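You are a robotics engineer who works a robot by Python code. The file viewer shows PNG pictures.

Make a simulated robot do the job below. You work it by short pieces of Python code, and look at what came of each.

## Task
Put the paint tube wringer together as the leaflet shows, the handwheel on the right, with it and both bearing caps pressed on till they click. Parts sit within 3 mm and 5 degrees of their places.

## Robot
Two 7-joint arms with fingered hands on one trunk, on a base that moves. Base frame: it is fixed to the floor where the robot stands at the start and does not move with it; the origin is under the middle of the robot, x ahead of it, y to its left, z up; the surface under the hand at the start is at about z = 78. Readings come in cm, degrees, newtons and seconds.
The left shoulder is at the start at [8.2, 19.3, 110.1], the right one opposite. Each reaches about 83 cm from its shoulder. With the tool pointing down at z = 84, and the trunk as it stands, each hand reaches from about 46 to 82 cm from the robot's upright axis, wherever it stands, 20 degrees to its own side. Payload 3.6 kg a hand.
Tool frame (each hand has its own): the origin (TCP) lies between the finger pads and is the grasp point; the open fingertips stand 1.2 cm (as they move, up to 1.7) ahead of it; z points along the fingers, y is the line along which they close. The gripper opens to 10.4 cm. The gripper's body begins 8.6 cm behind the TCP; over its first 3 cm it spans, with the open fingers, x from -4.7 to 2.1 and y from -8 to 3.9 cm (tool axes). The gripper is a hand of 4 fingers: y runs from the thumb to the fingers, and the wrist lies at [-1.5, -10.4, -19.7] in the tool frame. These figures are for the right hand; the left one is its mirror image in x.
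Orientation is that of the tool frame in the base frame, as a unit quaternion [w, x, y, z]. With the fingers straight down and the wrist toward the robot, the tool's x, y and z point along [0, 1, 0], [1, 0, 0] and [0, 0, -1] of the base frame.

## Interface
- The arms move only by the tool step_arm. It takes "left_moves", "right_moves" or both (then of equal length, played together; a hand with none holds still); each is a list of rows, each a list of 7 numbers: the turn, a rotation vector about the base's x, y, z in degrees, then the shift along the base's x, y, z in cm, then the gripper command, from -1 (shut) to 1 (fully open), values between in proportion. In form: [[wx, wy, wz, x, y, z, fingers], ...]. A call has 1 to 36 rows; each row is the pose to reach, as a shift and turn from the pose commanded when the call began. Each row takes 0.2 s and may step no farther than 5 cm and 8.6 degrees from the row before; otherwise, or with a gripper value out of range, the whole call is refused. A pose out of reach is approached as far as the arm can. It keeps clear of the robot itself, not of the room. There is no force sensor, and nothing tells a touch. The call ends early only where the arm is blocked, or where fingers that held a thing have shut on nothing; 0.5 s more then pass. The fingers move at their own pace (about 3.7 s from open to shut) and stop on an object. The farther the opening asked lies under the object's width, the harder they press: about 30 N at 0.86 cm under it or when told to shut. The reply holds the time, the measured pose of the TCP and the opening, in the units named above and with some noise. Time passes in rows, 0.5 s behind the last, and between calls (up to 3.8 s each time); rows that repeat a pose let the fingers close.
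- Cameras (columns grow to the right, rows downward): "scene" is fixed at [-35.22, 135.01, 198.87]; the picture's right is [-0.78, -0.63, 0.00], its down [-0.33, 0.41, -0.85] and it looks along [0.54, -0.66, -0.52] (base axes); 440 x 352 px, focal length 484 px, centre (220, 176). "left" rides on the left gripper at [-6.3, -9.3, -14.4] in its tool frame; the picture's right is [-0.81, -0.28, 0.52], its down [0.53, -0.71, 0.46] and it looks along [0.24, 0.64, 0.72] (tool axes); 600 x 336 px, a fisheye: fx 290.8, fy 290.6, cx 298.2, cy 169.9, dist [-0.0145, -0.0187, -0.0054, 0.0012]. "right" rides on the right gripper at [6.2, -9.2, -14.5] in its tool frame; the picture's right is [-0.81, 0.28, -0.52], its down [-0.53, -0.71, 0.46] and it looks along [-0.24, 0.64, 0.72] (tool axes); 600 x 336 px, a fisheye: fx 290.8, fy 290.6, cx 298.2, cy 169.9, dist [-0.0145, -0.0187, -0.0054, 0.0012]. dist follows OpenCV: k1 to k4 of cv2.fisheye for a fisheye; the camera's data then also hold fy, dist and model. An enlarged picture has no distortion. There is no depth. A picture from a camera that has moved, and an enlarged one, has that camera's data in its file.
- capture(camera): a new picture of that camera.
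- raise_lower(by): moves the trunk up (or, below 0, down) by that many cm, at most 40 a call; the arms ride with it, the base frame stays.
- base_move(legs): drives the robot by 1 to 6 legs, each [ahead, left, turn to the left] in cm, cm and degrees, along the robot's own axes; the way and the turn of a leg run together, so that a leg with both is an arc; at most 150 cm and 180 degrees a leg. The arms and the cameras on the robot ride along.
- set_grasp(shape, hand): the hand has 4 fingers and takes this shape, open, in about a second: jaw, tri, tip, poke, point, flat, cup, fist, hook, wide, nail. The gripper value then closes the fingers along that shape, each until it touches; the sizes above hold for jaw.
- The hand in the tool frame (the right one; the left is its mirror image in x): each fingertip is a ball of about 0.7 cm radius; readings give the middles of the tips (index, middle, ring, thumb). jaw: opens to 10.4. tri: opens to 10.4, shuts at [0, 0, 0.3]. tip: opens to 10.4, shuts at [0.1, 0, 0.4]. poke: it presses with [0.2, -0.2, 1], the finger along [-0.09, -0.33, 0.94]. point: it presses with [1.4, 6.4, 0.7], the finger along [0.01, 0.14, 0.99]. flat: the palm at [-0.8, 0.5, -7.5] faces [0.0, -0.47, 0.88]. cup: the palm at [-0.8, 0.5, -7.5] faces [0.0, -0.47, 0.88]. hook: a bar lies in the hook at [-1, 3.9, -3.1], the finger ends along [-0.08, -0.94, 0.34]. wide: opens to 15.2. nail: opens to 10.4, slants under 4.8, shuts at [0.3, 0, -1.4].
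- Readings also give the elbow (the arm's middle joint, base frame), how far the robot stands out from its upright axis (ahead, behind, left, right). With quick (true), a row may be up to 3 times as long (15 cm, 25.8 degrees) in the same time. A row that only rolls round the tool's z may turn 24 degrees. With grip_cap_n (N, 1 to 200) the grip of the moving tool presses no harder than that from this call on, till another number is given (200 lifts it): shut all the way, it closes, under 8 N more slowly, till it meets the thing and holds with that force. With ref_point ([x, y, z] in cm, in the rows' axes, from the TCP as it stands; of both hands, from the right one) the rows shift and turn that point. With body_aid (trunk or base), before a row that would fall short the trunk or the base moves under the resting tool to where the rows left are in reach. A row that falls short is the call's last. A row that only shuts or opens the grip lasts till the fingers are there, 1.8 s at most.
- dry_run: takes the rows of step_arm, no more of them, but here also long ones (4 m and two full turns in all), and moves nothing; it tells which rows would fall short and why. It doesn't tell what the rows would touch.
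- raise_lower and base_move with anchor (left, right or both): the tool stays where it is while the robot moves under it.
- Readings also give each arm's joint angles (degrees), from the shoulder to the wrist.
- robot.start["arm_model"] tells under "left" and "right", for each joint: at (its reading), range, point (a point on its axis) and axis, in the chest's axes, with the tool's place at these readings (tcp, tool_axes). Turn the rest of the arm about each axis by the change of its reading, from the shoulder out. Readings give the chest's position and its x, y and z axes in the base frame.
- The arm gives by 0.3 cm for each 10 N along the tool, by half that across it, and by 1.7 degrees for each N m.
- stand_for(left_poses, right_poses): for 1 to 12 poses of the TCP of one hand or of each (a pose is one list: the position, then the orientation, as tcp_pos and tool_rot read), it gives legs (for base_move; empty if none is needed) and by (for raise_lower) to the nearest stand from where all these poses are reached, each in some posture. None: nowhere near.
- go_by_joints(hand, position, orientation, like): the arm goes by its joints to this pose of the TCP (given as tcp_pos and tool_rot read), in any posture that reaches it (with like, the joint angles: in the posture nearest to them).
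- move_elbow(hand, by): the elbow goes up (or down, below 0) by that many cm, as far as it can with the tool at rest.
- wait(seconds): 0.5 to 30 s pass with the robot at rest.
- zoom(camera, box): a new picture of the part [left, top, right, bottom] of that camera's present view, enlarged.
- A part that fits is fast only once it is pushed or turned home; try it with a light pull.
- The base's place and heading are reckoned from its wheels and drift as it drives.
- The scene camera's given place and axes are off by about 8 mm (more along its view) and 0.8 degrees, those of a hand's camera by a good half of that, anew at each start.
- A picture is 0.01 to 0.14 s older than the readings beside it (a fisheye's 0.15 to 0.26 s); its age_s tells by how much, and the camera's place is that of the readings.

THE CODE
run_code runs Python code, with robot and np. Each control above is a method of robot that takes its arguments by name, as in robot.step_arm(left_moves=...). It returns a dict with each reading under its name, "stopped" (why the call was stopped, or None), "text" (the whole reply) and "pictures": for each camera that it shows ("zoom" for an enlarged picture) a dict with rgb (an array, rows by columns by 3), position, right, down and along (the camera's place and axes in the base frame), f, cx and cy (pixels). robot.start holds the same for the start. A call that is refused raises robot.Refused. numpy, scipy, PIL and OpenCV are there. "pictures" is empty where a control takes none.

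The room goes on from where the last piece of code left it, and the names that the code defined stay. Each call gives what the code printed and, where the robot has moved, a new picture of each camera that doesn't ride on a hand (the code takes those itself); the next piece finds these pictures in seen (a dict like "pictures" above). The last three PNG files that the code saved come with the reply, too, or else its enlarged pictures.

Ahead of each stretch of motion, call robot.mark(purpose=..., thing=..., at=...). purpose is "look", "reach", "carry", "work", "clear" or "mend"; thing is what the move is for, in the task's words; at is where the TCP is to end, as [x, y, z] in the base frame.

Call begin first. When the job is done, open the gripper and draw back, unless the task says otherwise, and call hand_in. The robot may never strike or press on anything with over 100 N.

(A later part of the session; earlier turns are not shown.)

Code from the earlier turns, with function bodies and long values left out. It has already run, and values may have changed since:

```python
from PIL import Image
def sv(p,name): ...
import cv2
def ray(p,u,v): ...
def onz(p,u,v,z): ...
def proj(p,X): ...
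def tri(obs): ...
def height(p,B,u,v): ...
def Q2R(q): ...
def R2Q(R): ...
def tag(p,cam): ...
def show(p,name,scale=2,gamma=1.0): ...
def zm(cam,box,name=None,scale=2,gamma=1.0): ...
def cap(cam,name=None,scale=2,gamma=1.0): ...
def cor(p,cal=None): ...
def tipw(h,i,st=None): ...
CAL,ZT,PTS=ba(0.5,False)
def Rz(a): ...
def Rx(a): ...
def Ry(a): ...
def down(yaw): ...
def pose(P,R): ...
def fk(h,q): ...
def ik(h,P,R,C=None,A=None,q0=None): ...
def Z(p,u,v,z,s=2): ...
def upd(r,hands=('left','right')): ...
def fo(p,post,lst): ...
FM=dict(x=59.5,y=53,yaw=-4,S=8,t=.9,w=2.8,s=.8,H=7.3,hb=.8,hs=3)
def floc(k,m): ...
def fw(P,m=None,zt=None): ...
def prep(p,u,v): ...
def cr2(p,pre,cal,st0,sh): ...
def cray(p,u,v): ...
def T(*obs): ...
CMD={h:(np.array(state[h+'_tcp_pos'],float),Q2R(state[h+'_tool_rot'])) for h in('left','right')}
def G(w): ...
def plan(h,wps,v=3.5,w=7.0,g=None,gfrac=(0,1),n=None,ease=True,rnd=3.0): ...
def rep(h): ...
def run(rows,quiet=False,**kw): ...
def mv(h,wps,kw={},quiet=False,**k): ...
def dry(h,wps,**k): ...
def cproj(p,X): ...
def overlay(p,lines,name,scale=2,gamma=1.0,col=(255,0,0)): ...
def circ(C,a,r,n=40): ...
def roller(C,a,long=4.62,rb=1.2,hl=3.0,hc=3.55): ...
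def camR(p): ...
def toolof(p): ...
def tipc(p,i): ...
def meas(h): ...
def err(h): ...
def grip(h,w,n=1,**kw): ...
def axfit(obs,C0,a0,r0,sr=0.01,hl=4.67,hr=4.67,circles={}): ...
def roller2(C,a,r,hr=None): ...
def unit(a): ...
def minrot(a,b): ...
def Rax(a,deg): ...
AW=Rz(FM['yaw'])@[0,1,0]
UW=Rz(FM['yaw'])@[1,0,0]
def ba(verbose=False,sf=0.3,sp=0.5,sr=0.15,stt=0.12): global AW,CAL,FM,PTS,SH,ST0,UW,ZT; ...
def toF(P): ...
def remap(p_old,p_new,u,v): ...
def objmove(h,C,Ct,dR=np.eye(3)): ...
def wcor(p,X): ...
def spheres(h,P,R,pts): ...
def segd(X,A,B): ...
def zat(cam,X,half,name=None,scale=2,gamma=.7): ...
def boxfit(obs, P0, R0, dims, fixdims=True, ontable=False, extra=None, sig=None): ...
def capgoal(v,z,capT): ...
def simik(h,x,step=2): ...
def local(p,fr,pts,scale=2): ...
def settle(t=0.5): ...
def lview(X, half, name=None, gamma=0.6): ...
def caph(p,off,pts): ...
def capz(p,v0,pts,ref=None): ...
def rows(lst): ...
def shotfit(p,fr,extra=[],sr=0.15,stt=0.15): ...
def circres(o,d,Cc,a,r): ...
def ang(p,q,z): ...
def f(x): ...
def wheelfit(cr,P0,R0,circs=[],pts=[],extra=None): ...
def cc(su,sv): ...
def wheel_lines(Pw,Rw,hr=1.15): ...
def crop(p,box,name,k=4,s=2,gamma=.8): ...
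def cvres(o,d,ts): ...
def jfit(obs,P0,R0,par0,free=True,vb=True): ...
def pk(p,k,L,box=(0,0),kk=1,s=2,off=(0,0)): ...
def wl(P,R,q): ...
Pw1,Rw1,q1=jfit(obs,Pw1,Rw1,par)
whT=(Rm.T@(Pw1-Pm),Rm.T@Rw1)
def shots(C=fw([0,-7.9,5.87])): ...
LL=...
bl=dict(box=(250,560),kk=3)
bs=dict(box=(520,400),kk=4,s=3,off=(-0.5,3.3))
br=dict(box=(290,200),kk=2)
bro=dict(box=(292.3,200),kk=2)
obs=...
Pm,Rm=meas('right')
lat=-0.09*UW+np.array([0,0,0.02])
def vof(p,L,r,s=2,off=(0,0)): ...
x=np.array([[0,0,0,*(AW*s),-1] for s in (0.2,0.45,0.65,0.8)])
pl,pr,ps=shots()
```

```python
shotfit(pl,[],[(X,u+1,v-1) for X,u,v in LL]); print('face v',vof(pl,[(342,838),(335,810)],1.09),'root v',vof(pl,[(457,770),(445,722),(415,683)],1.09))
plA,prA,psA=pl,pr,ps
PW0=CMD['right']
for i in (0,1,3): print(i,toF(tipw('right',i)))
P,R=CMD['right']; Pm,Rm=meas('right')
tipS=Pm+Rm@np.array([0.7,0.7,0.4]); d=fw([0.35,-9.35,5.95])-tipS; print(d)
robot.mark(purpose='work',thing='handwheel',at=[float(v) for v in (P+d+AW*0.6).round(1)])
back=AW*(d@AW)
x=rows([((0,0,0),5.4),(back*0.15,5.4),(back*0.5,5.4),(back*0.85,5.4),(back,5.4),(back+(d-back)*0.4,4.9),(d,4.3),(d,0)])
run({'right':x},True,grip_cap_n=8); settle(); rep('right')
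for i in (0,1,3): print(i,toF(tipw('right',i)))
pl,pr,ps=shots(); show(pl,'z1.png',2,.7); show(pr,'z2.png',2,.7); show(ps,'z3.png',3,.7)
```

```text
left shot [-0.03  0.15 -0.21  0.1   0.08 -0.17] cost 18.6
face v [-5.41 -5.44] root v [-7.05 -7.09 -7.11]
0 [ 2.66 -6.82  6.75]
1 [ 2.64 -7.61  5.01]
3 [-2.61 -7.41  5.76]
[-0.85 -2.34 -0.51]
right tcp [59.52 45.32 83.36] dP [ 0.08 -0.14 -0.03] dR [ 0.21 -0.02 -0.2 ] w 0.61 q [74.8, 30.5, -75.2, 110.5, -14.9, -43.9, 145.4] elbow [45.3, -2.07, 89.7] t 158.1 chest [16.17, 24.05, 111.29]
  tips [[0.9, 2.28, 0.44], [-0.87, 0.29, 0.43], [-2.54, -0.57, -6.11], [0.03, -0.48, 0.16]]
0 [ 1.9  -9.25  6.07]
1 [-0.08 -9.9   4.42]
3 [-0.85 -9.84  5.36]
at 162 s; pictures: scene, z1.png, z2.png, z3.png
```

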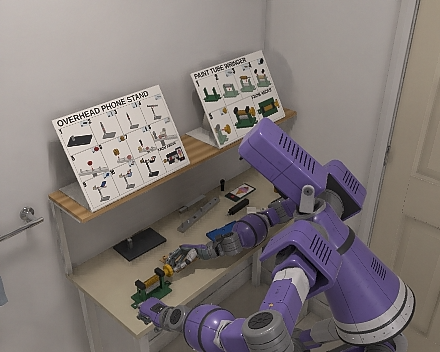

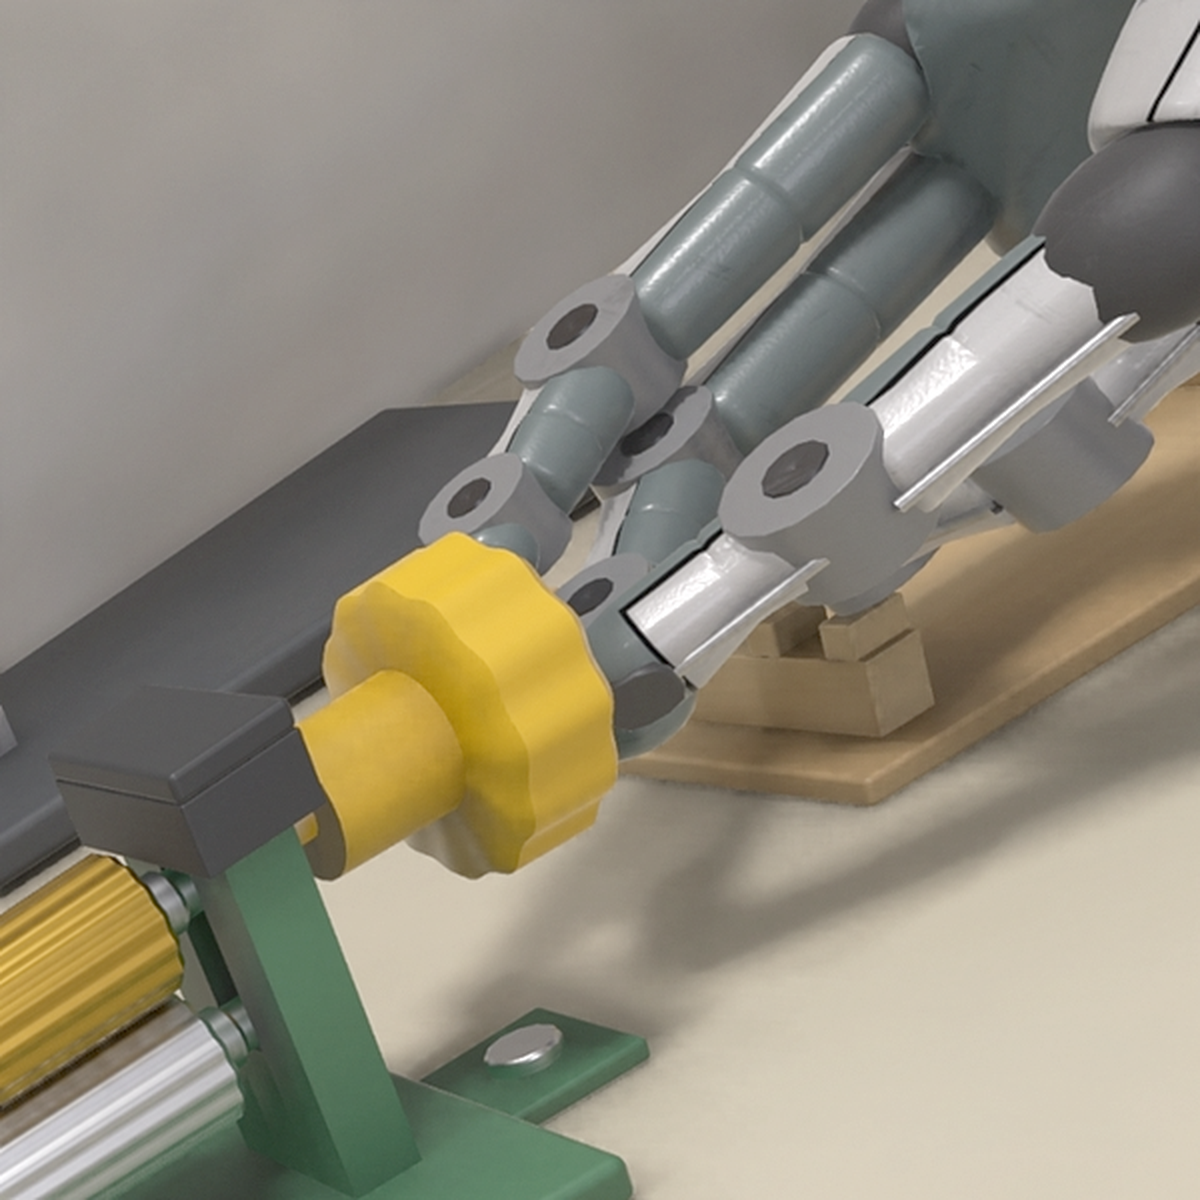

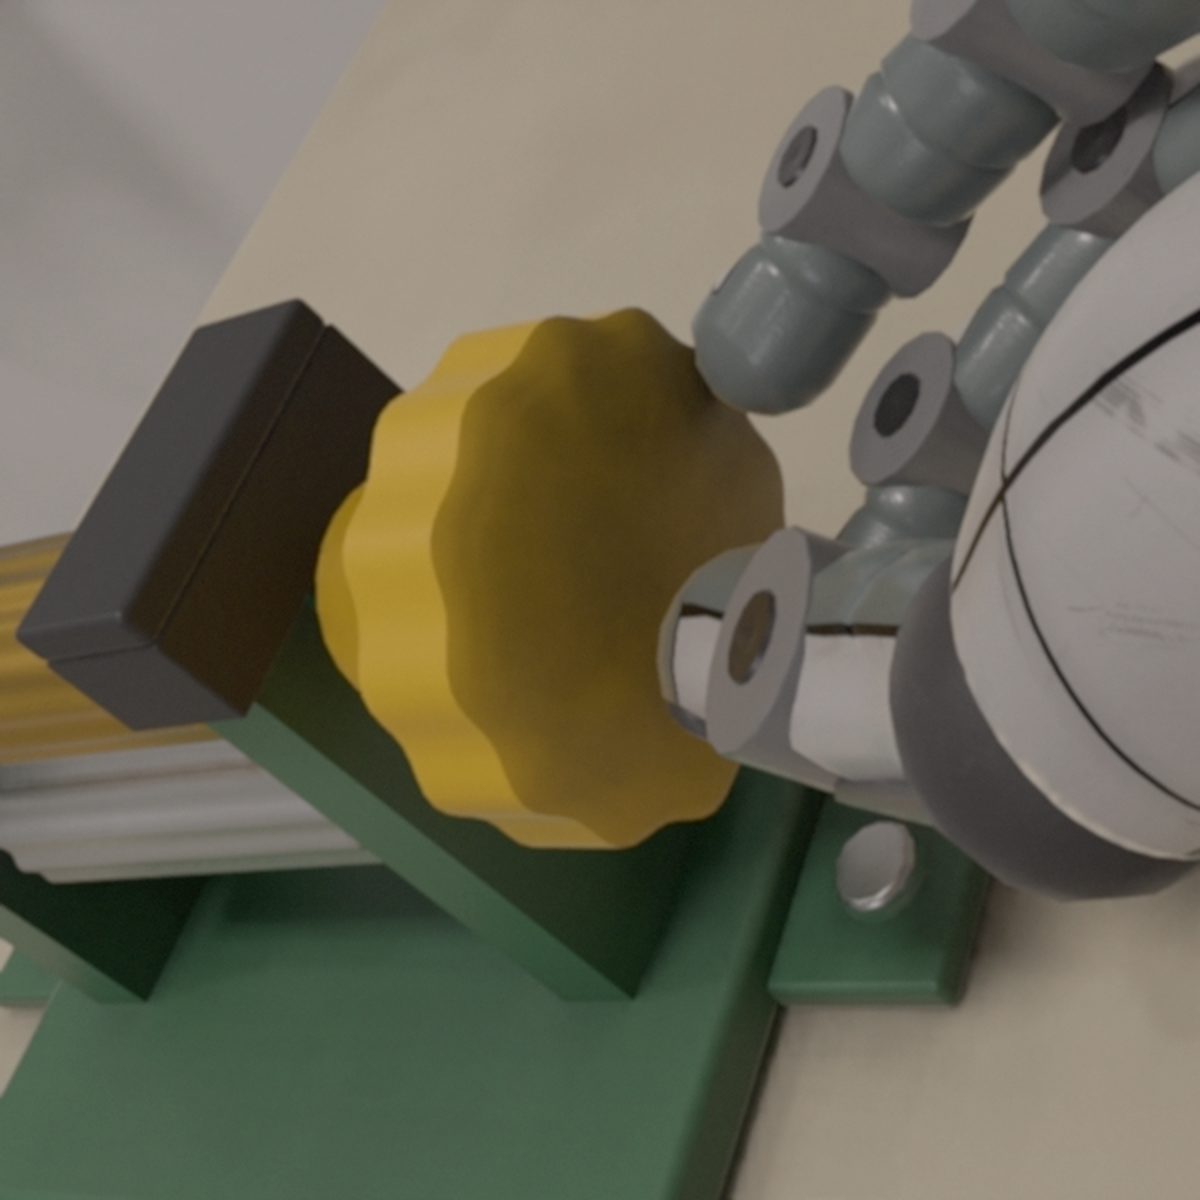

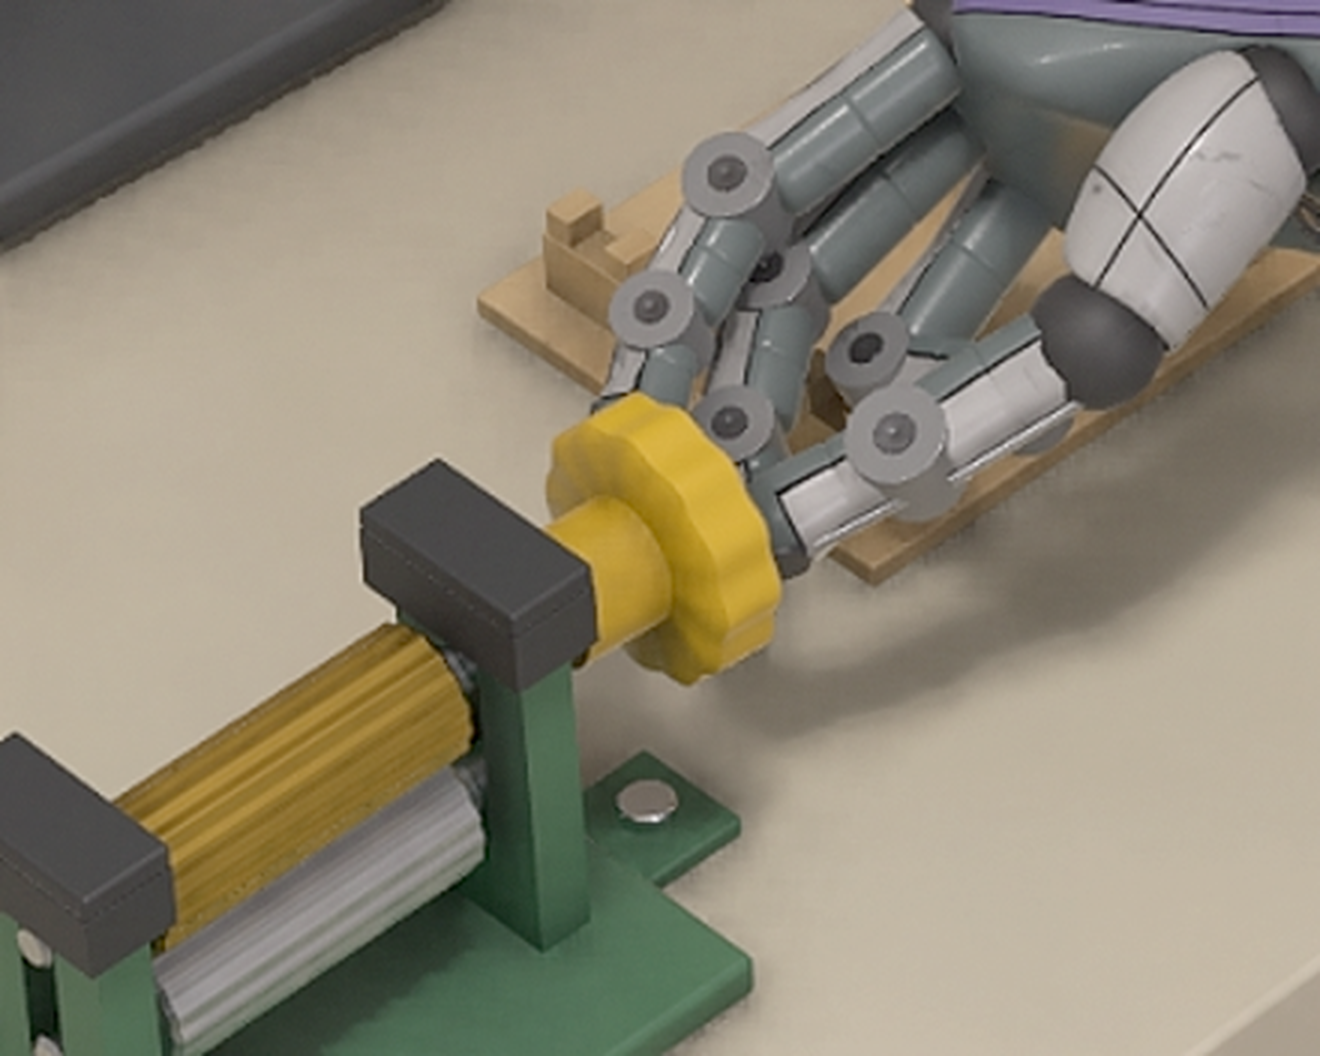

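```python
d=-AW*0.6+np.array([0,0,0.15])
run({'right':rows([(d*0.5,0),(d,0),(d,0)])},True); settle(); rep('right')
for i in (0,1,3): print(i,toF(tipw('right',i)))
pl,pr,ps=shots(); show(pl,'z1.png',2,.7); show(pr,'z2.png',2,.7); show(ps,'z3.png',3,.7)
```

```text
right tcp [59.4  44.77 83.45] dP [-0.01 -0.09 -0.09] dR [ 0.21 -0.11 -0.06] w 0.0 q [74.5, 31.5, -75.0, 111.5, -14.7, -43.8, 145.3] elbow [45.12, -2.61, 89.74] t 165.7 chest [16.16, 24.06, 111.29]
  tips [[0.91, 1.0, 0.36], [-0.83, 0.43, 0.56], [-2.54, -0.69, -5.52], [0.13, -0.54, 0.34]]
0 [ 0.53 -9.89  6.2 ]
1 [ -0.03 -10.32   4.5 ]
3 [ -1.   -10.2    5.47]
at 166 s; pictures: scene, z1.png, z2.png, z3.png
```

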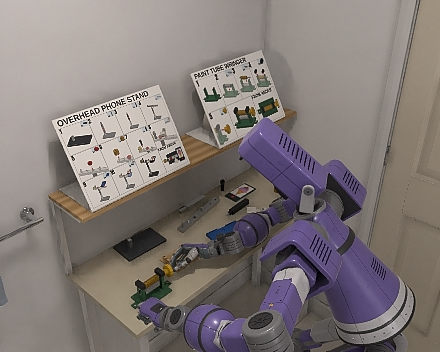

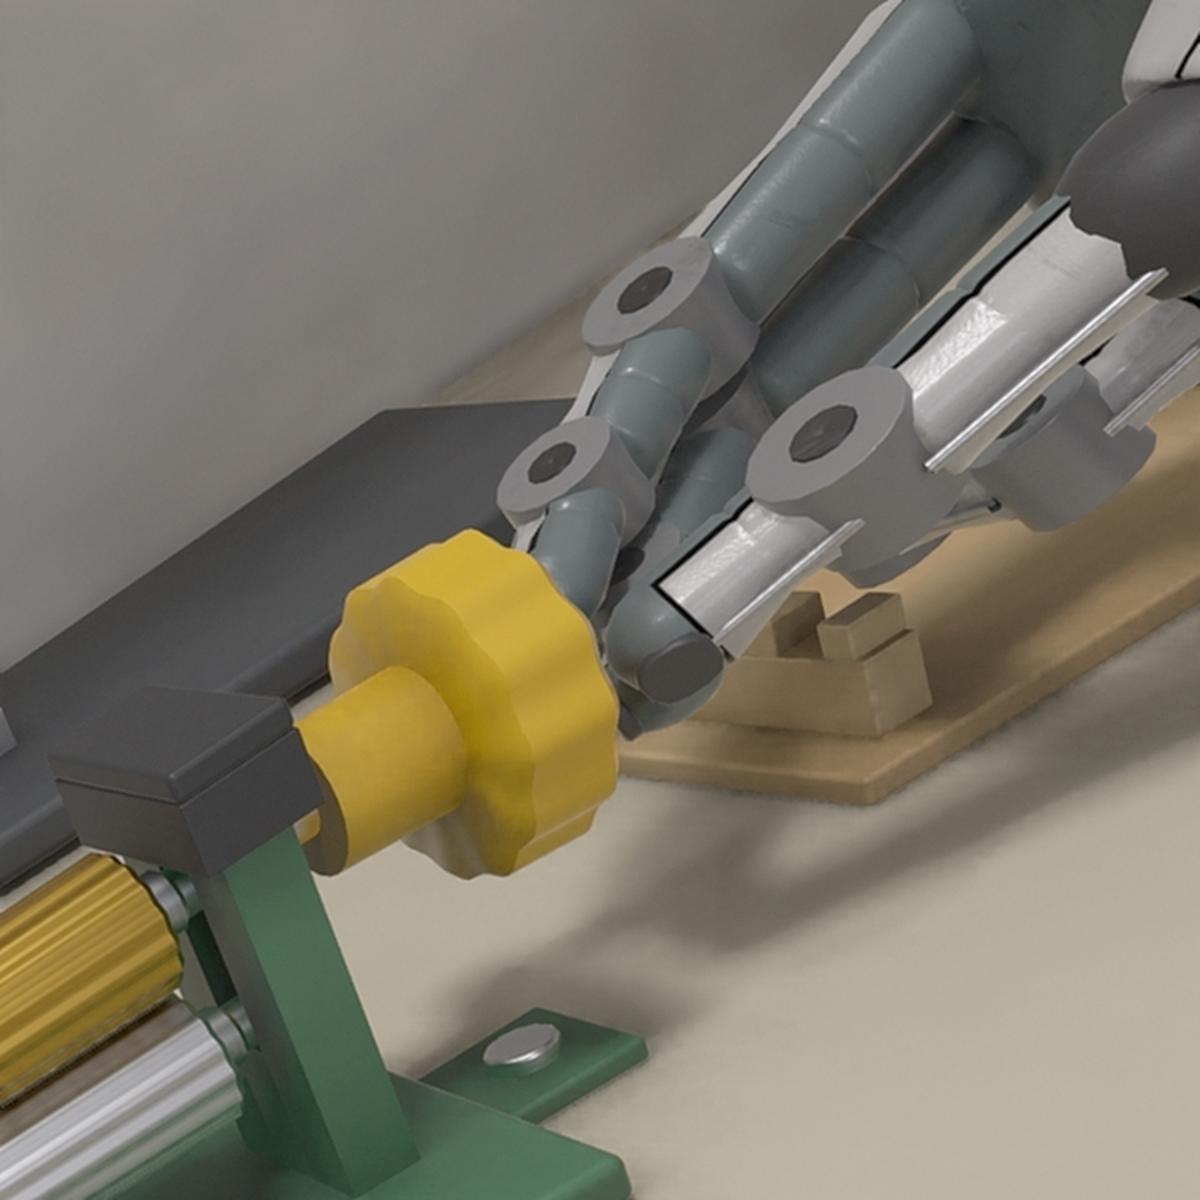

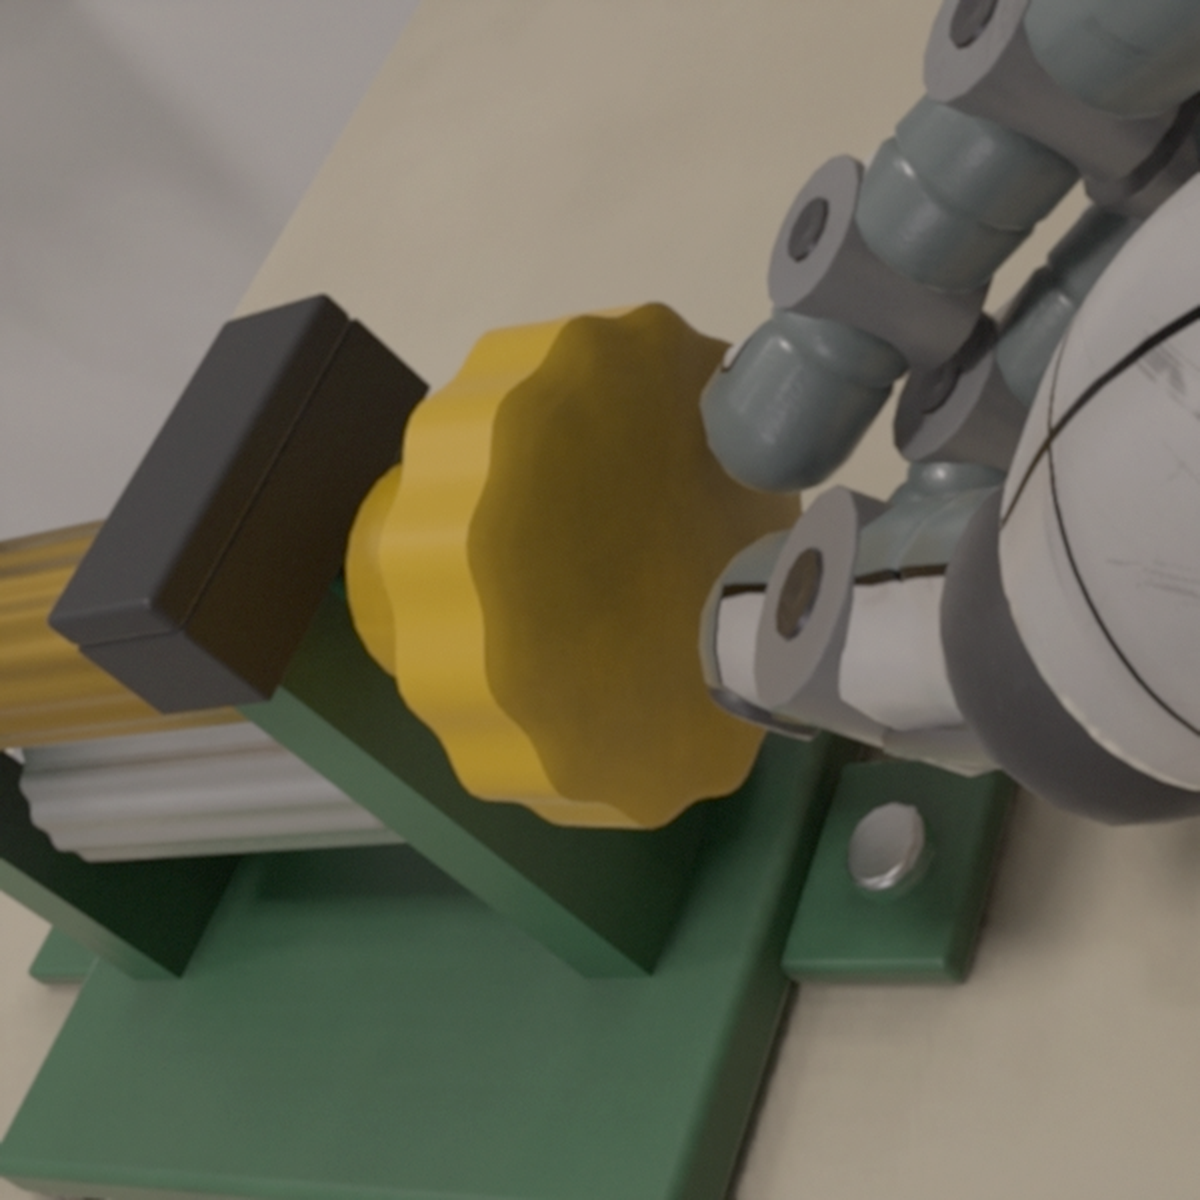

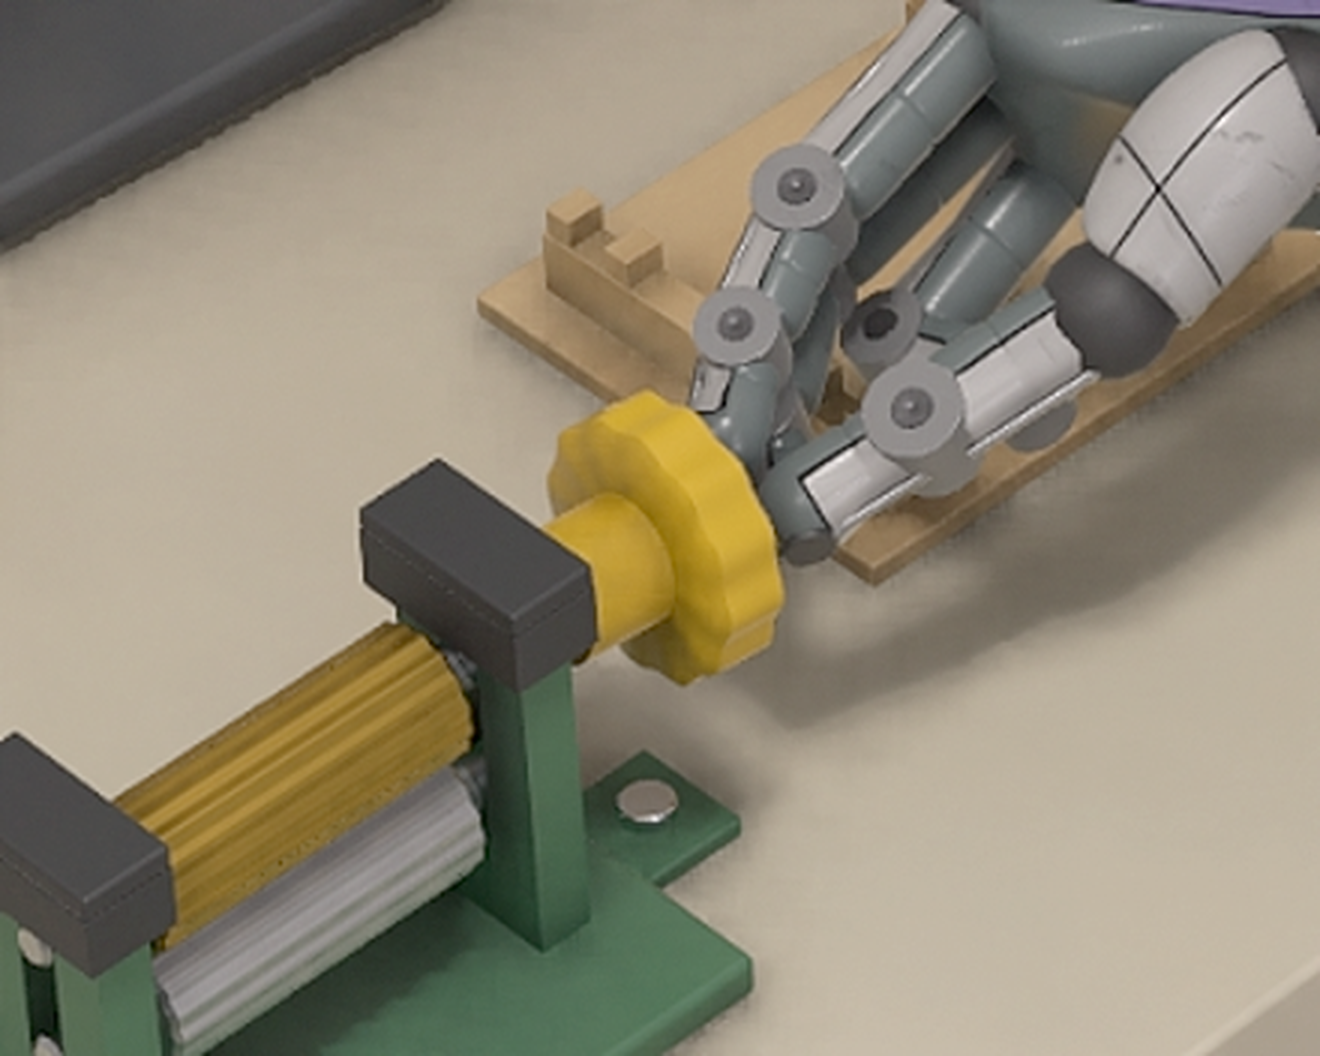

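```python
plB,prB,psB=pl,pr,ps
PP0=CMD['right']
up=np.array([0,0,0.15])
x=rows([(up*min(1,s/0.55)+AW*s,0) for s in (0.3,0.55,0.8,1.05,1.3,1.55,1.75,1.9)])
r=run({'right':x},True); rep('right')
for i in (0,1,3): print(i,toF(tipw('right',i)))
pl,pr,ps=shots(); show(pl,'z1.png',2,.7); show(pr,'z2.png',2,.7); show(ps,'z3.png',3,.7)
```

```text
right tcp [59.89 45.47 83.65] dP [ 0.37 -1.29 -0.04] dR [ 0.39 -0.2  -0.8 ] w 0.0 q [74.6, 29.2, -74.3, 109.5, -14.6, -44.5, 144.6] elbow [45.27, -1.4, 89.7] t 167.8 chest [16.17, 23.96, 111.19]
  tips [[0.84, 0.29, 0.21], [-0.87, 0.28, 0.38], [-2.58, -0.59, -6.09], [0.06, -0.58, 0.27]]
0 [ 0.28 -9.34  6.39]
1 [ 0.27 -9.78  4.73]
3 [-0.59 -9.55  5.63]
at 168 s; pictures: scene, z1.png, z2.png, z3.png
```

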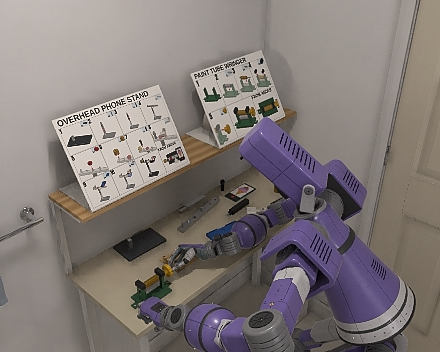

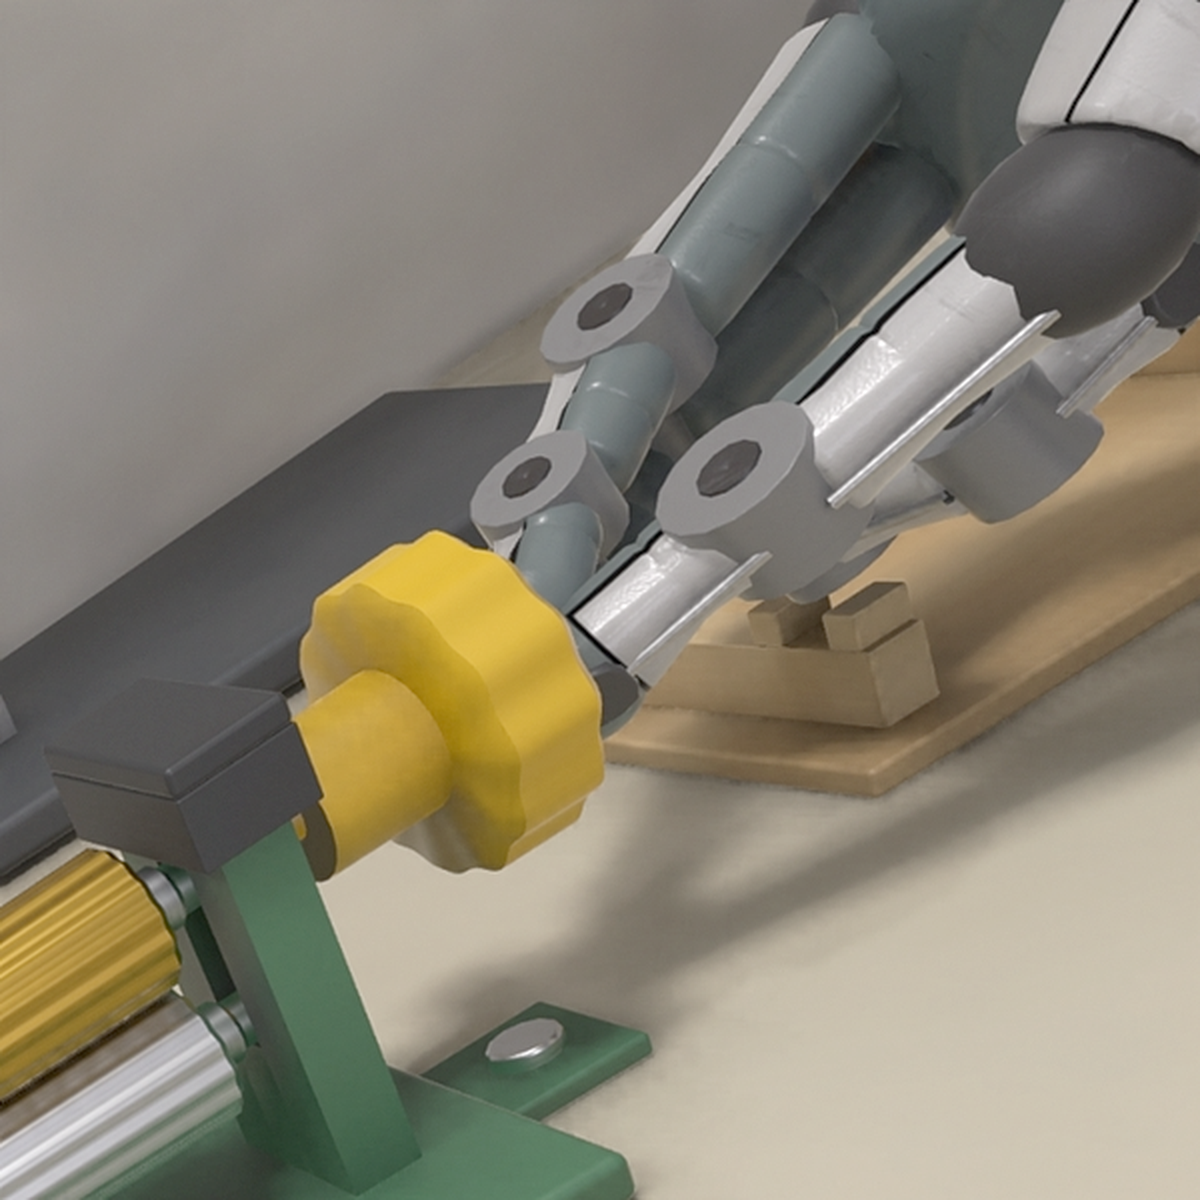

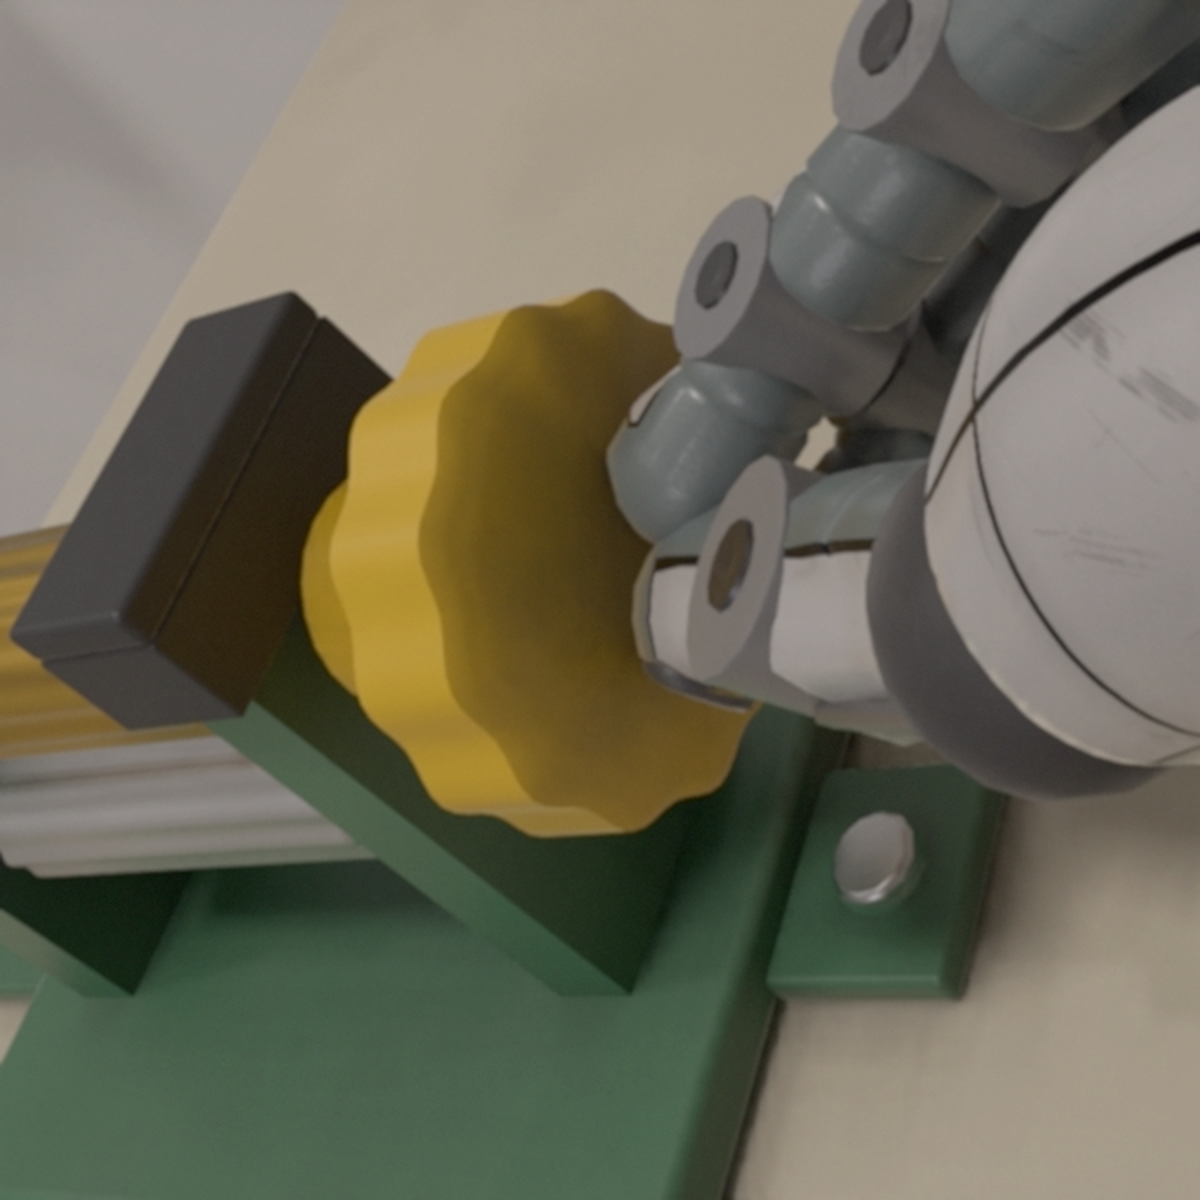

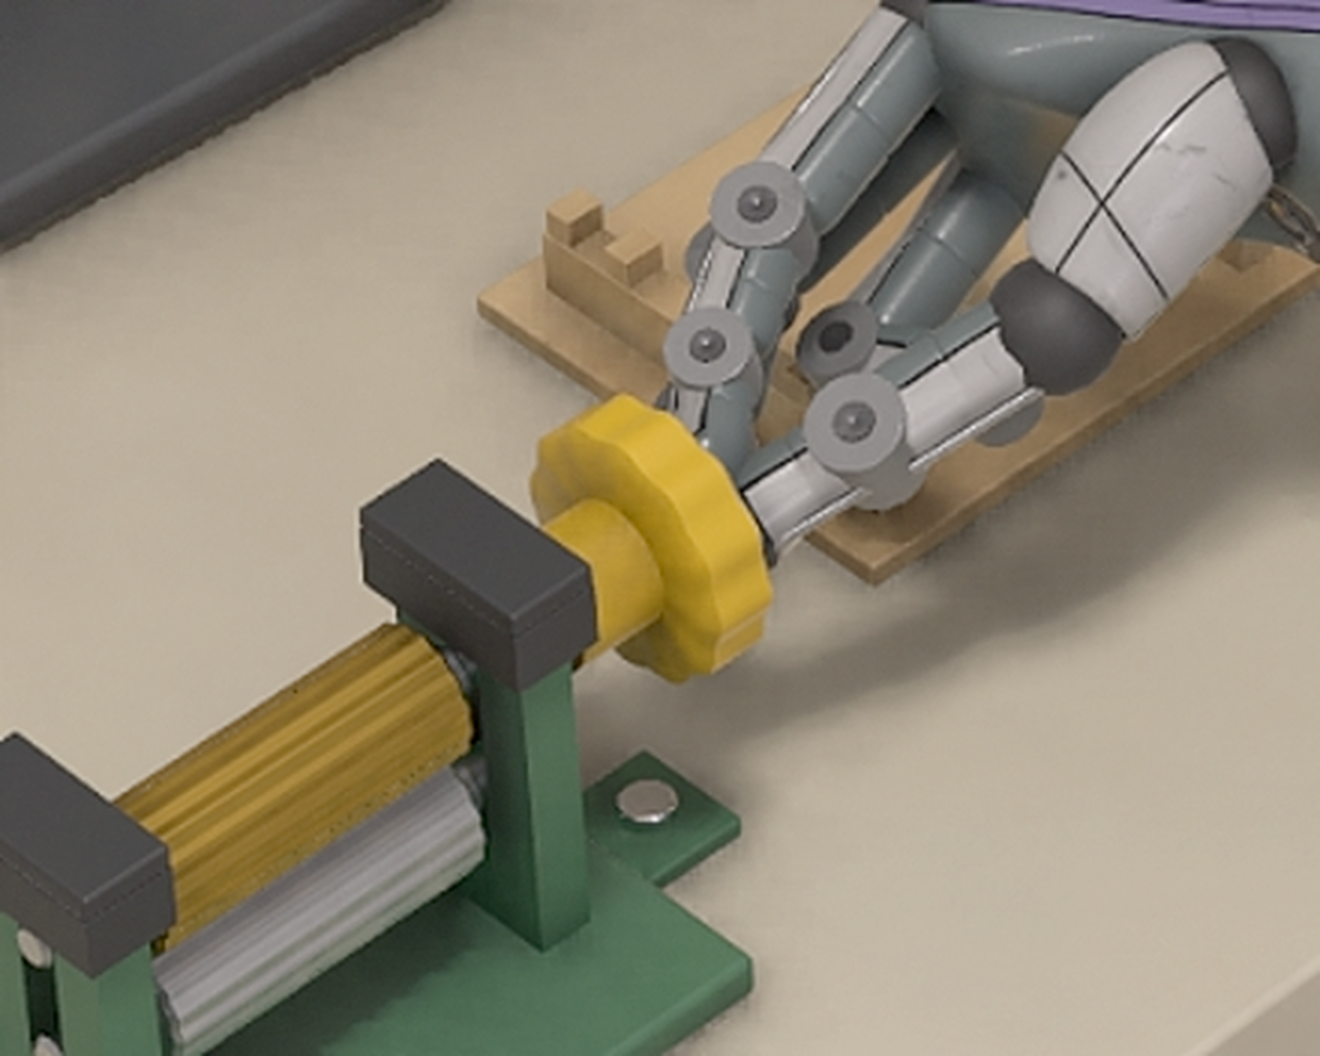

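```python
plC,prC,psC=pl,pr,ps
shotfit(pl,[],[(cc(-1,1),213,873),(cc(-1,-1),323,797),(cc(1,1),75,841),(fw([-1.5,-4.7,.71]),418,1157),(fw([-1.5,-3.7,.71]),355,1194),(PTS['screwR'],525,1040)])
print('pressed face v',vof(pl,[(335,848),(328,820)],1.09),'root v',vof(pl,[(449,775),(437,727),(407,688)],1.09))
shotfit(plB,[],[(X,u-1,v) for X,u,v in LL]); print('before face v',vof(plB,[(348,840),(338,805)],1.09),'root',vof(plB,[(468,770),(455,722),(425,683)],1.09))
print('scene root',vof(psB,[(675,575),(662,530),(635,500)],1.09,3,(-.5,3.3)),vof(psC,[(663,582),(650,537),(623,507)],1.09,3,(-.5,3.3)))
def stack(ps_,box,name,k=3,s=3,gamma=.8):
    l,t,r_,b=box; out=[]
    for p in ps_:
        a=(255*(p['rgb']/255.)**gamma).astype(np.uint8); out.append(cv2.resize(a,None,fx=s*k,fy=s*k,interpolation=cv2.INTER_CUBIC)[t*k:b*k,l*k:r_*k])
    Image.fromarray(np.hstack(out)).save(name)
stack([psA,psB,psC],(500,360,800,720),'z1.png',2)
stack([plA,plB,plC],(270,510,640,900),'z2.png',2,2)
```

```text
left shot [ 0.02  0.18 -0.2   0.06  0.09 -0.18] cost 21.5
pressed face v [-5.31 -5.32] root v [-6.94 -6.96 -6.96]
left shot [-0.04  0.15 -0.21  0.12  0.05 -0.17] cost 18.7
before face v [-5.51 -5.53] root [-7.23 -7.22 -7.21]
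scene root [-7.22 -7.29 -7.25] [-6.97 -7.04 -7.01]
at 168 s; pictures: z1.png
```

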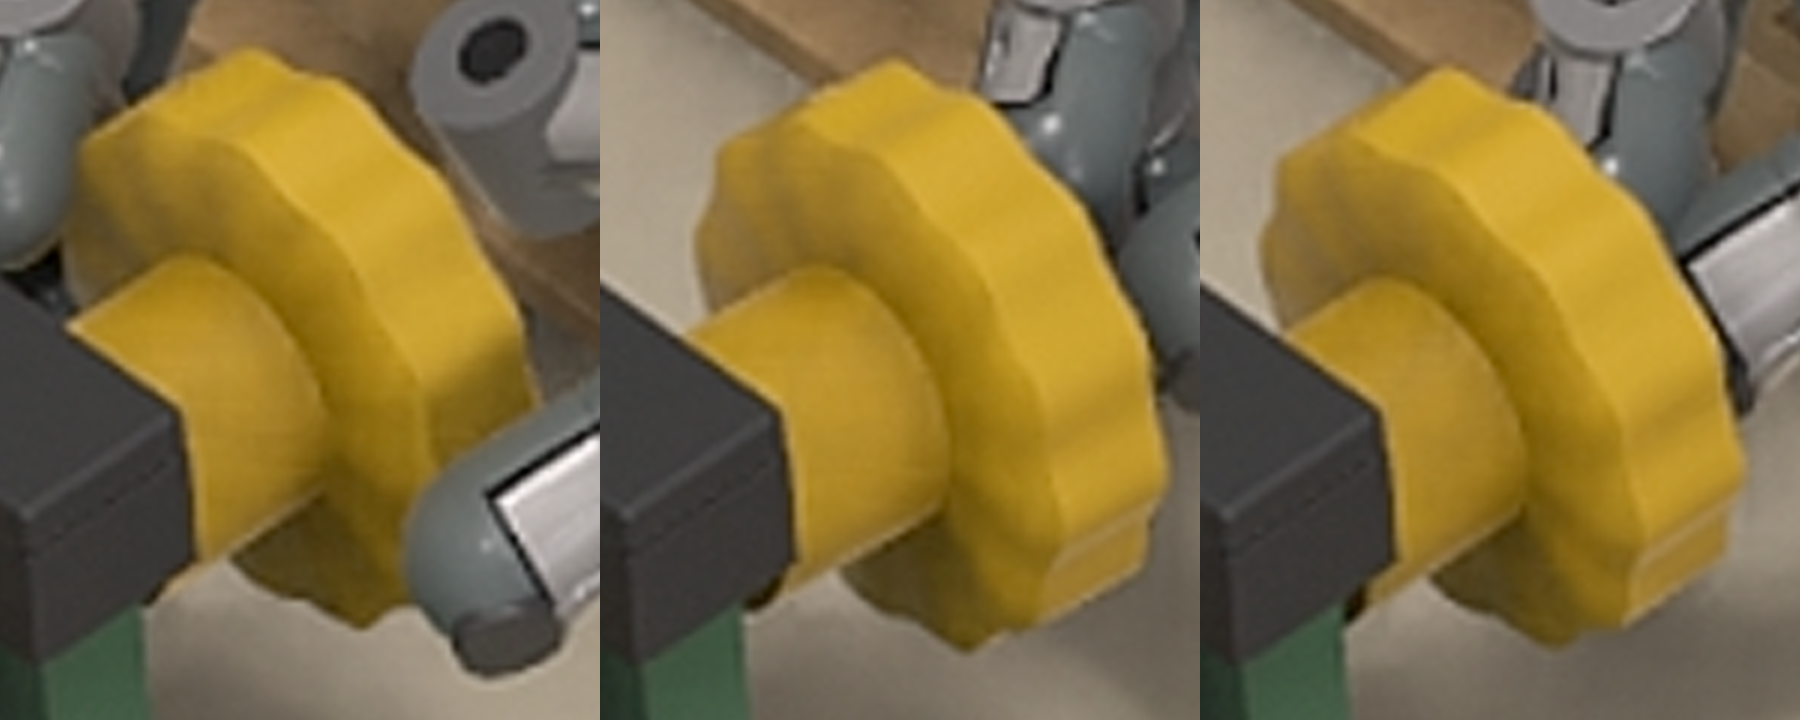

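```python
P,R=CMD['right']
Pt=PW0[0]-AW*0.35-UW*0.08
robot.mark(purpose='work',thing='handwheel',at=[float(v) for v in Pt.round(1)])
b=PP0[0]+[0,0,0.15]-P; e=Pt-P; m=e-AW*((e-b)@AW)
x=rows([(b*0.3,0),(b*0.7,0),(b,0.3)]+[(b+(m-b)*t,5.6) for t in np.linspace(1/9,1,9)]+[(m+(e-m)*t,5.6) for t in (0.06,0.15,0.3,0.55,0.8,0.95,1)])
run({'right':x},True); settle(); rep('right')
for i in (0,1,3): print(i,toF(tipw('right',i)))
pl,pr,ps=shots(); plD,prD,psD=pl,pr,ps; show(pl,'z1.png',2,.7); show(pr,'z2.png',2,.7); stack([psB,psC,psD],(460,360,800,720),'z3.png',2)
```

```text
right tcp [60.15 47.37 83.85] dP [-0.04 -0.08 -0.06] dR [ 0.21 -0.11 -0.06] w 5.47 q [77.0, 27.0, -75.8, 107.0, -13.5, -44.2, 145.0] elbow [46.0, 0.03, 90.0] t 173.2 chest [16.14, 24.07, 111.24]
  tips [[0.96, 3.52, 0.42], [-0.9, 3.44, 0.42], [-2.49, -0.66, -5.6], [0.07, -3.61, 0.26]]
0 [ 3.65 -7.14  6.63]
1 [ 3.58 -7.8   4.89]
3 [-3.48 -7.69  5.84]
at 173 s; pictures: scene, z1.png, z2.png
```

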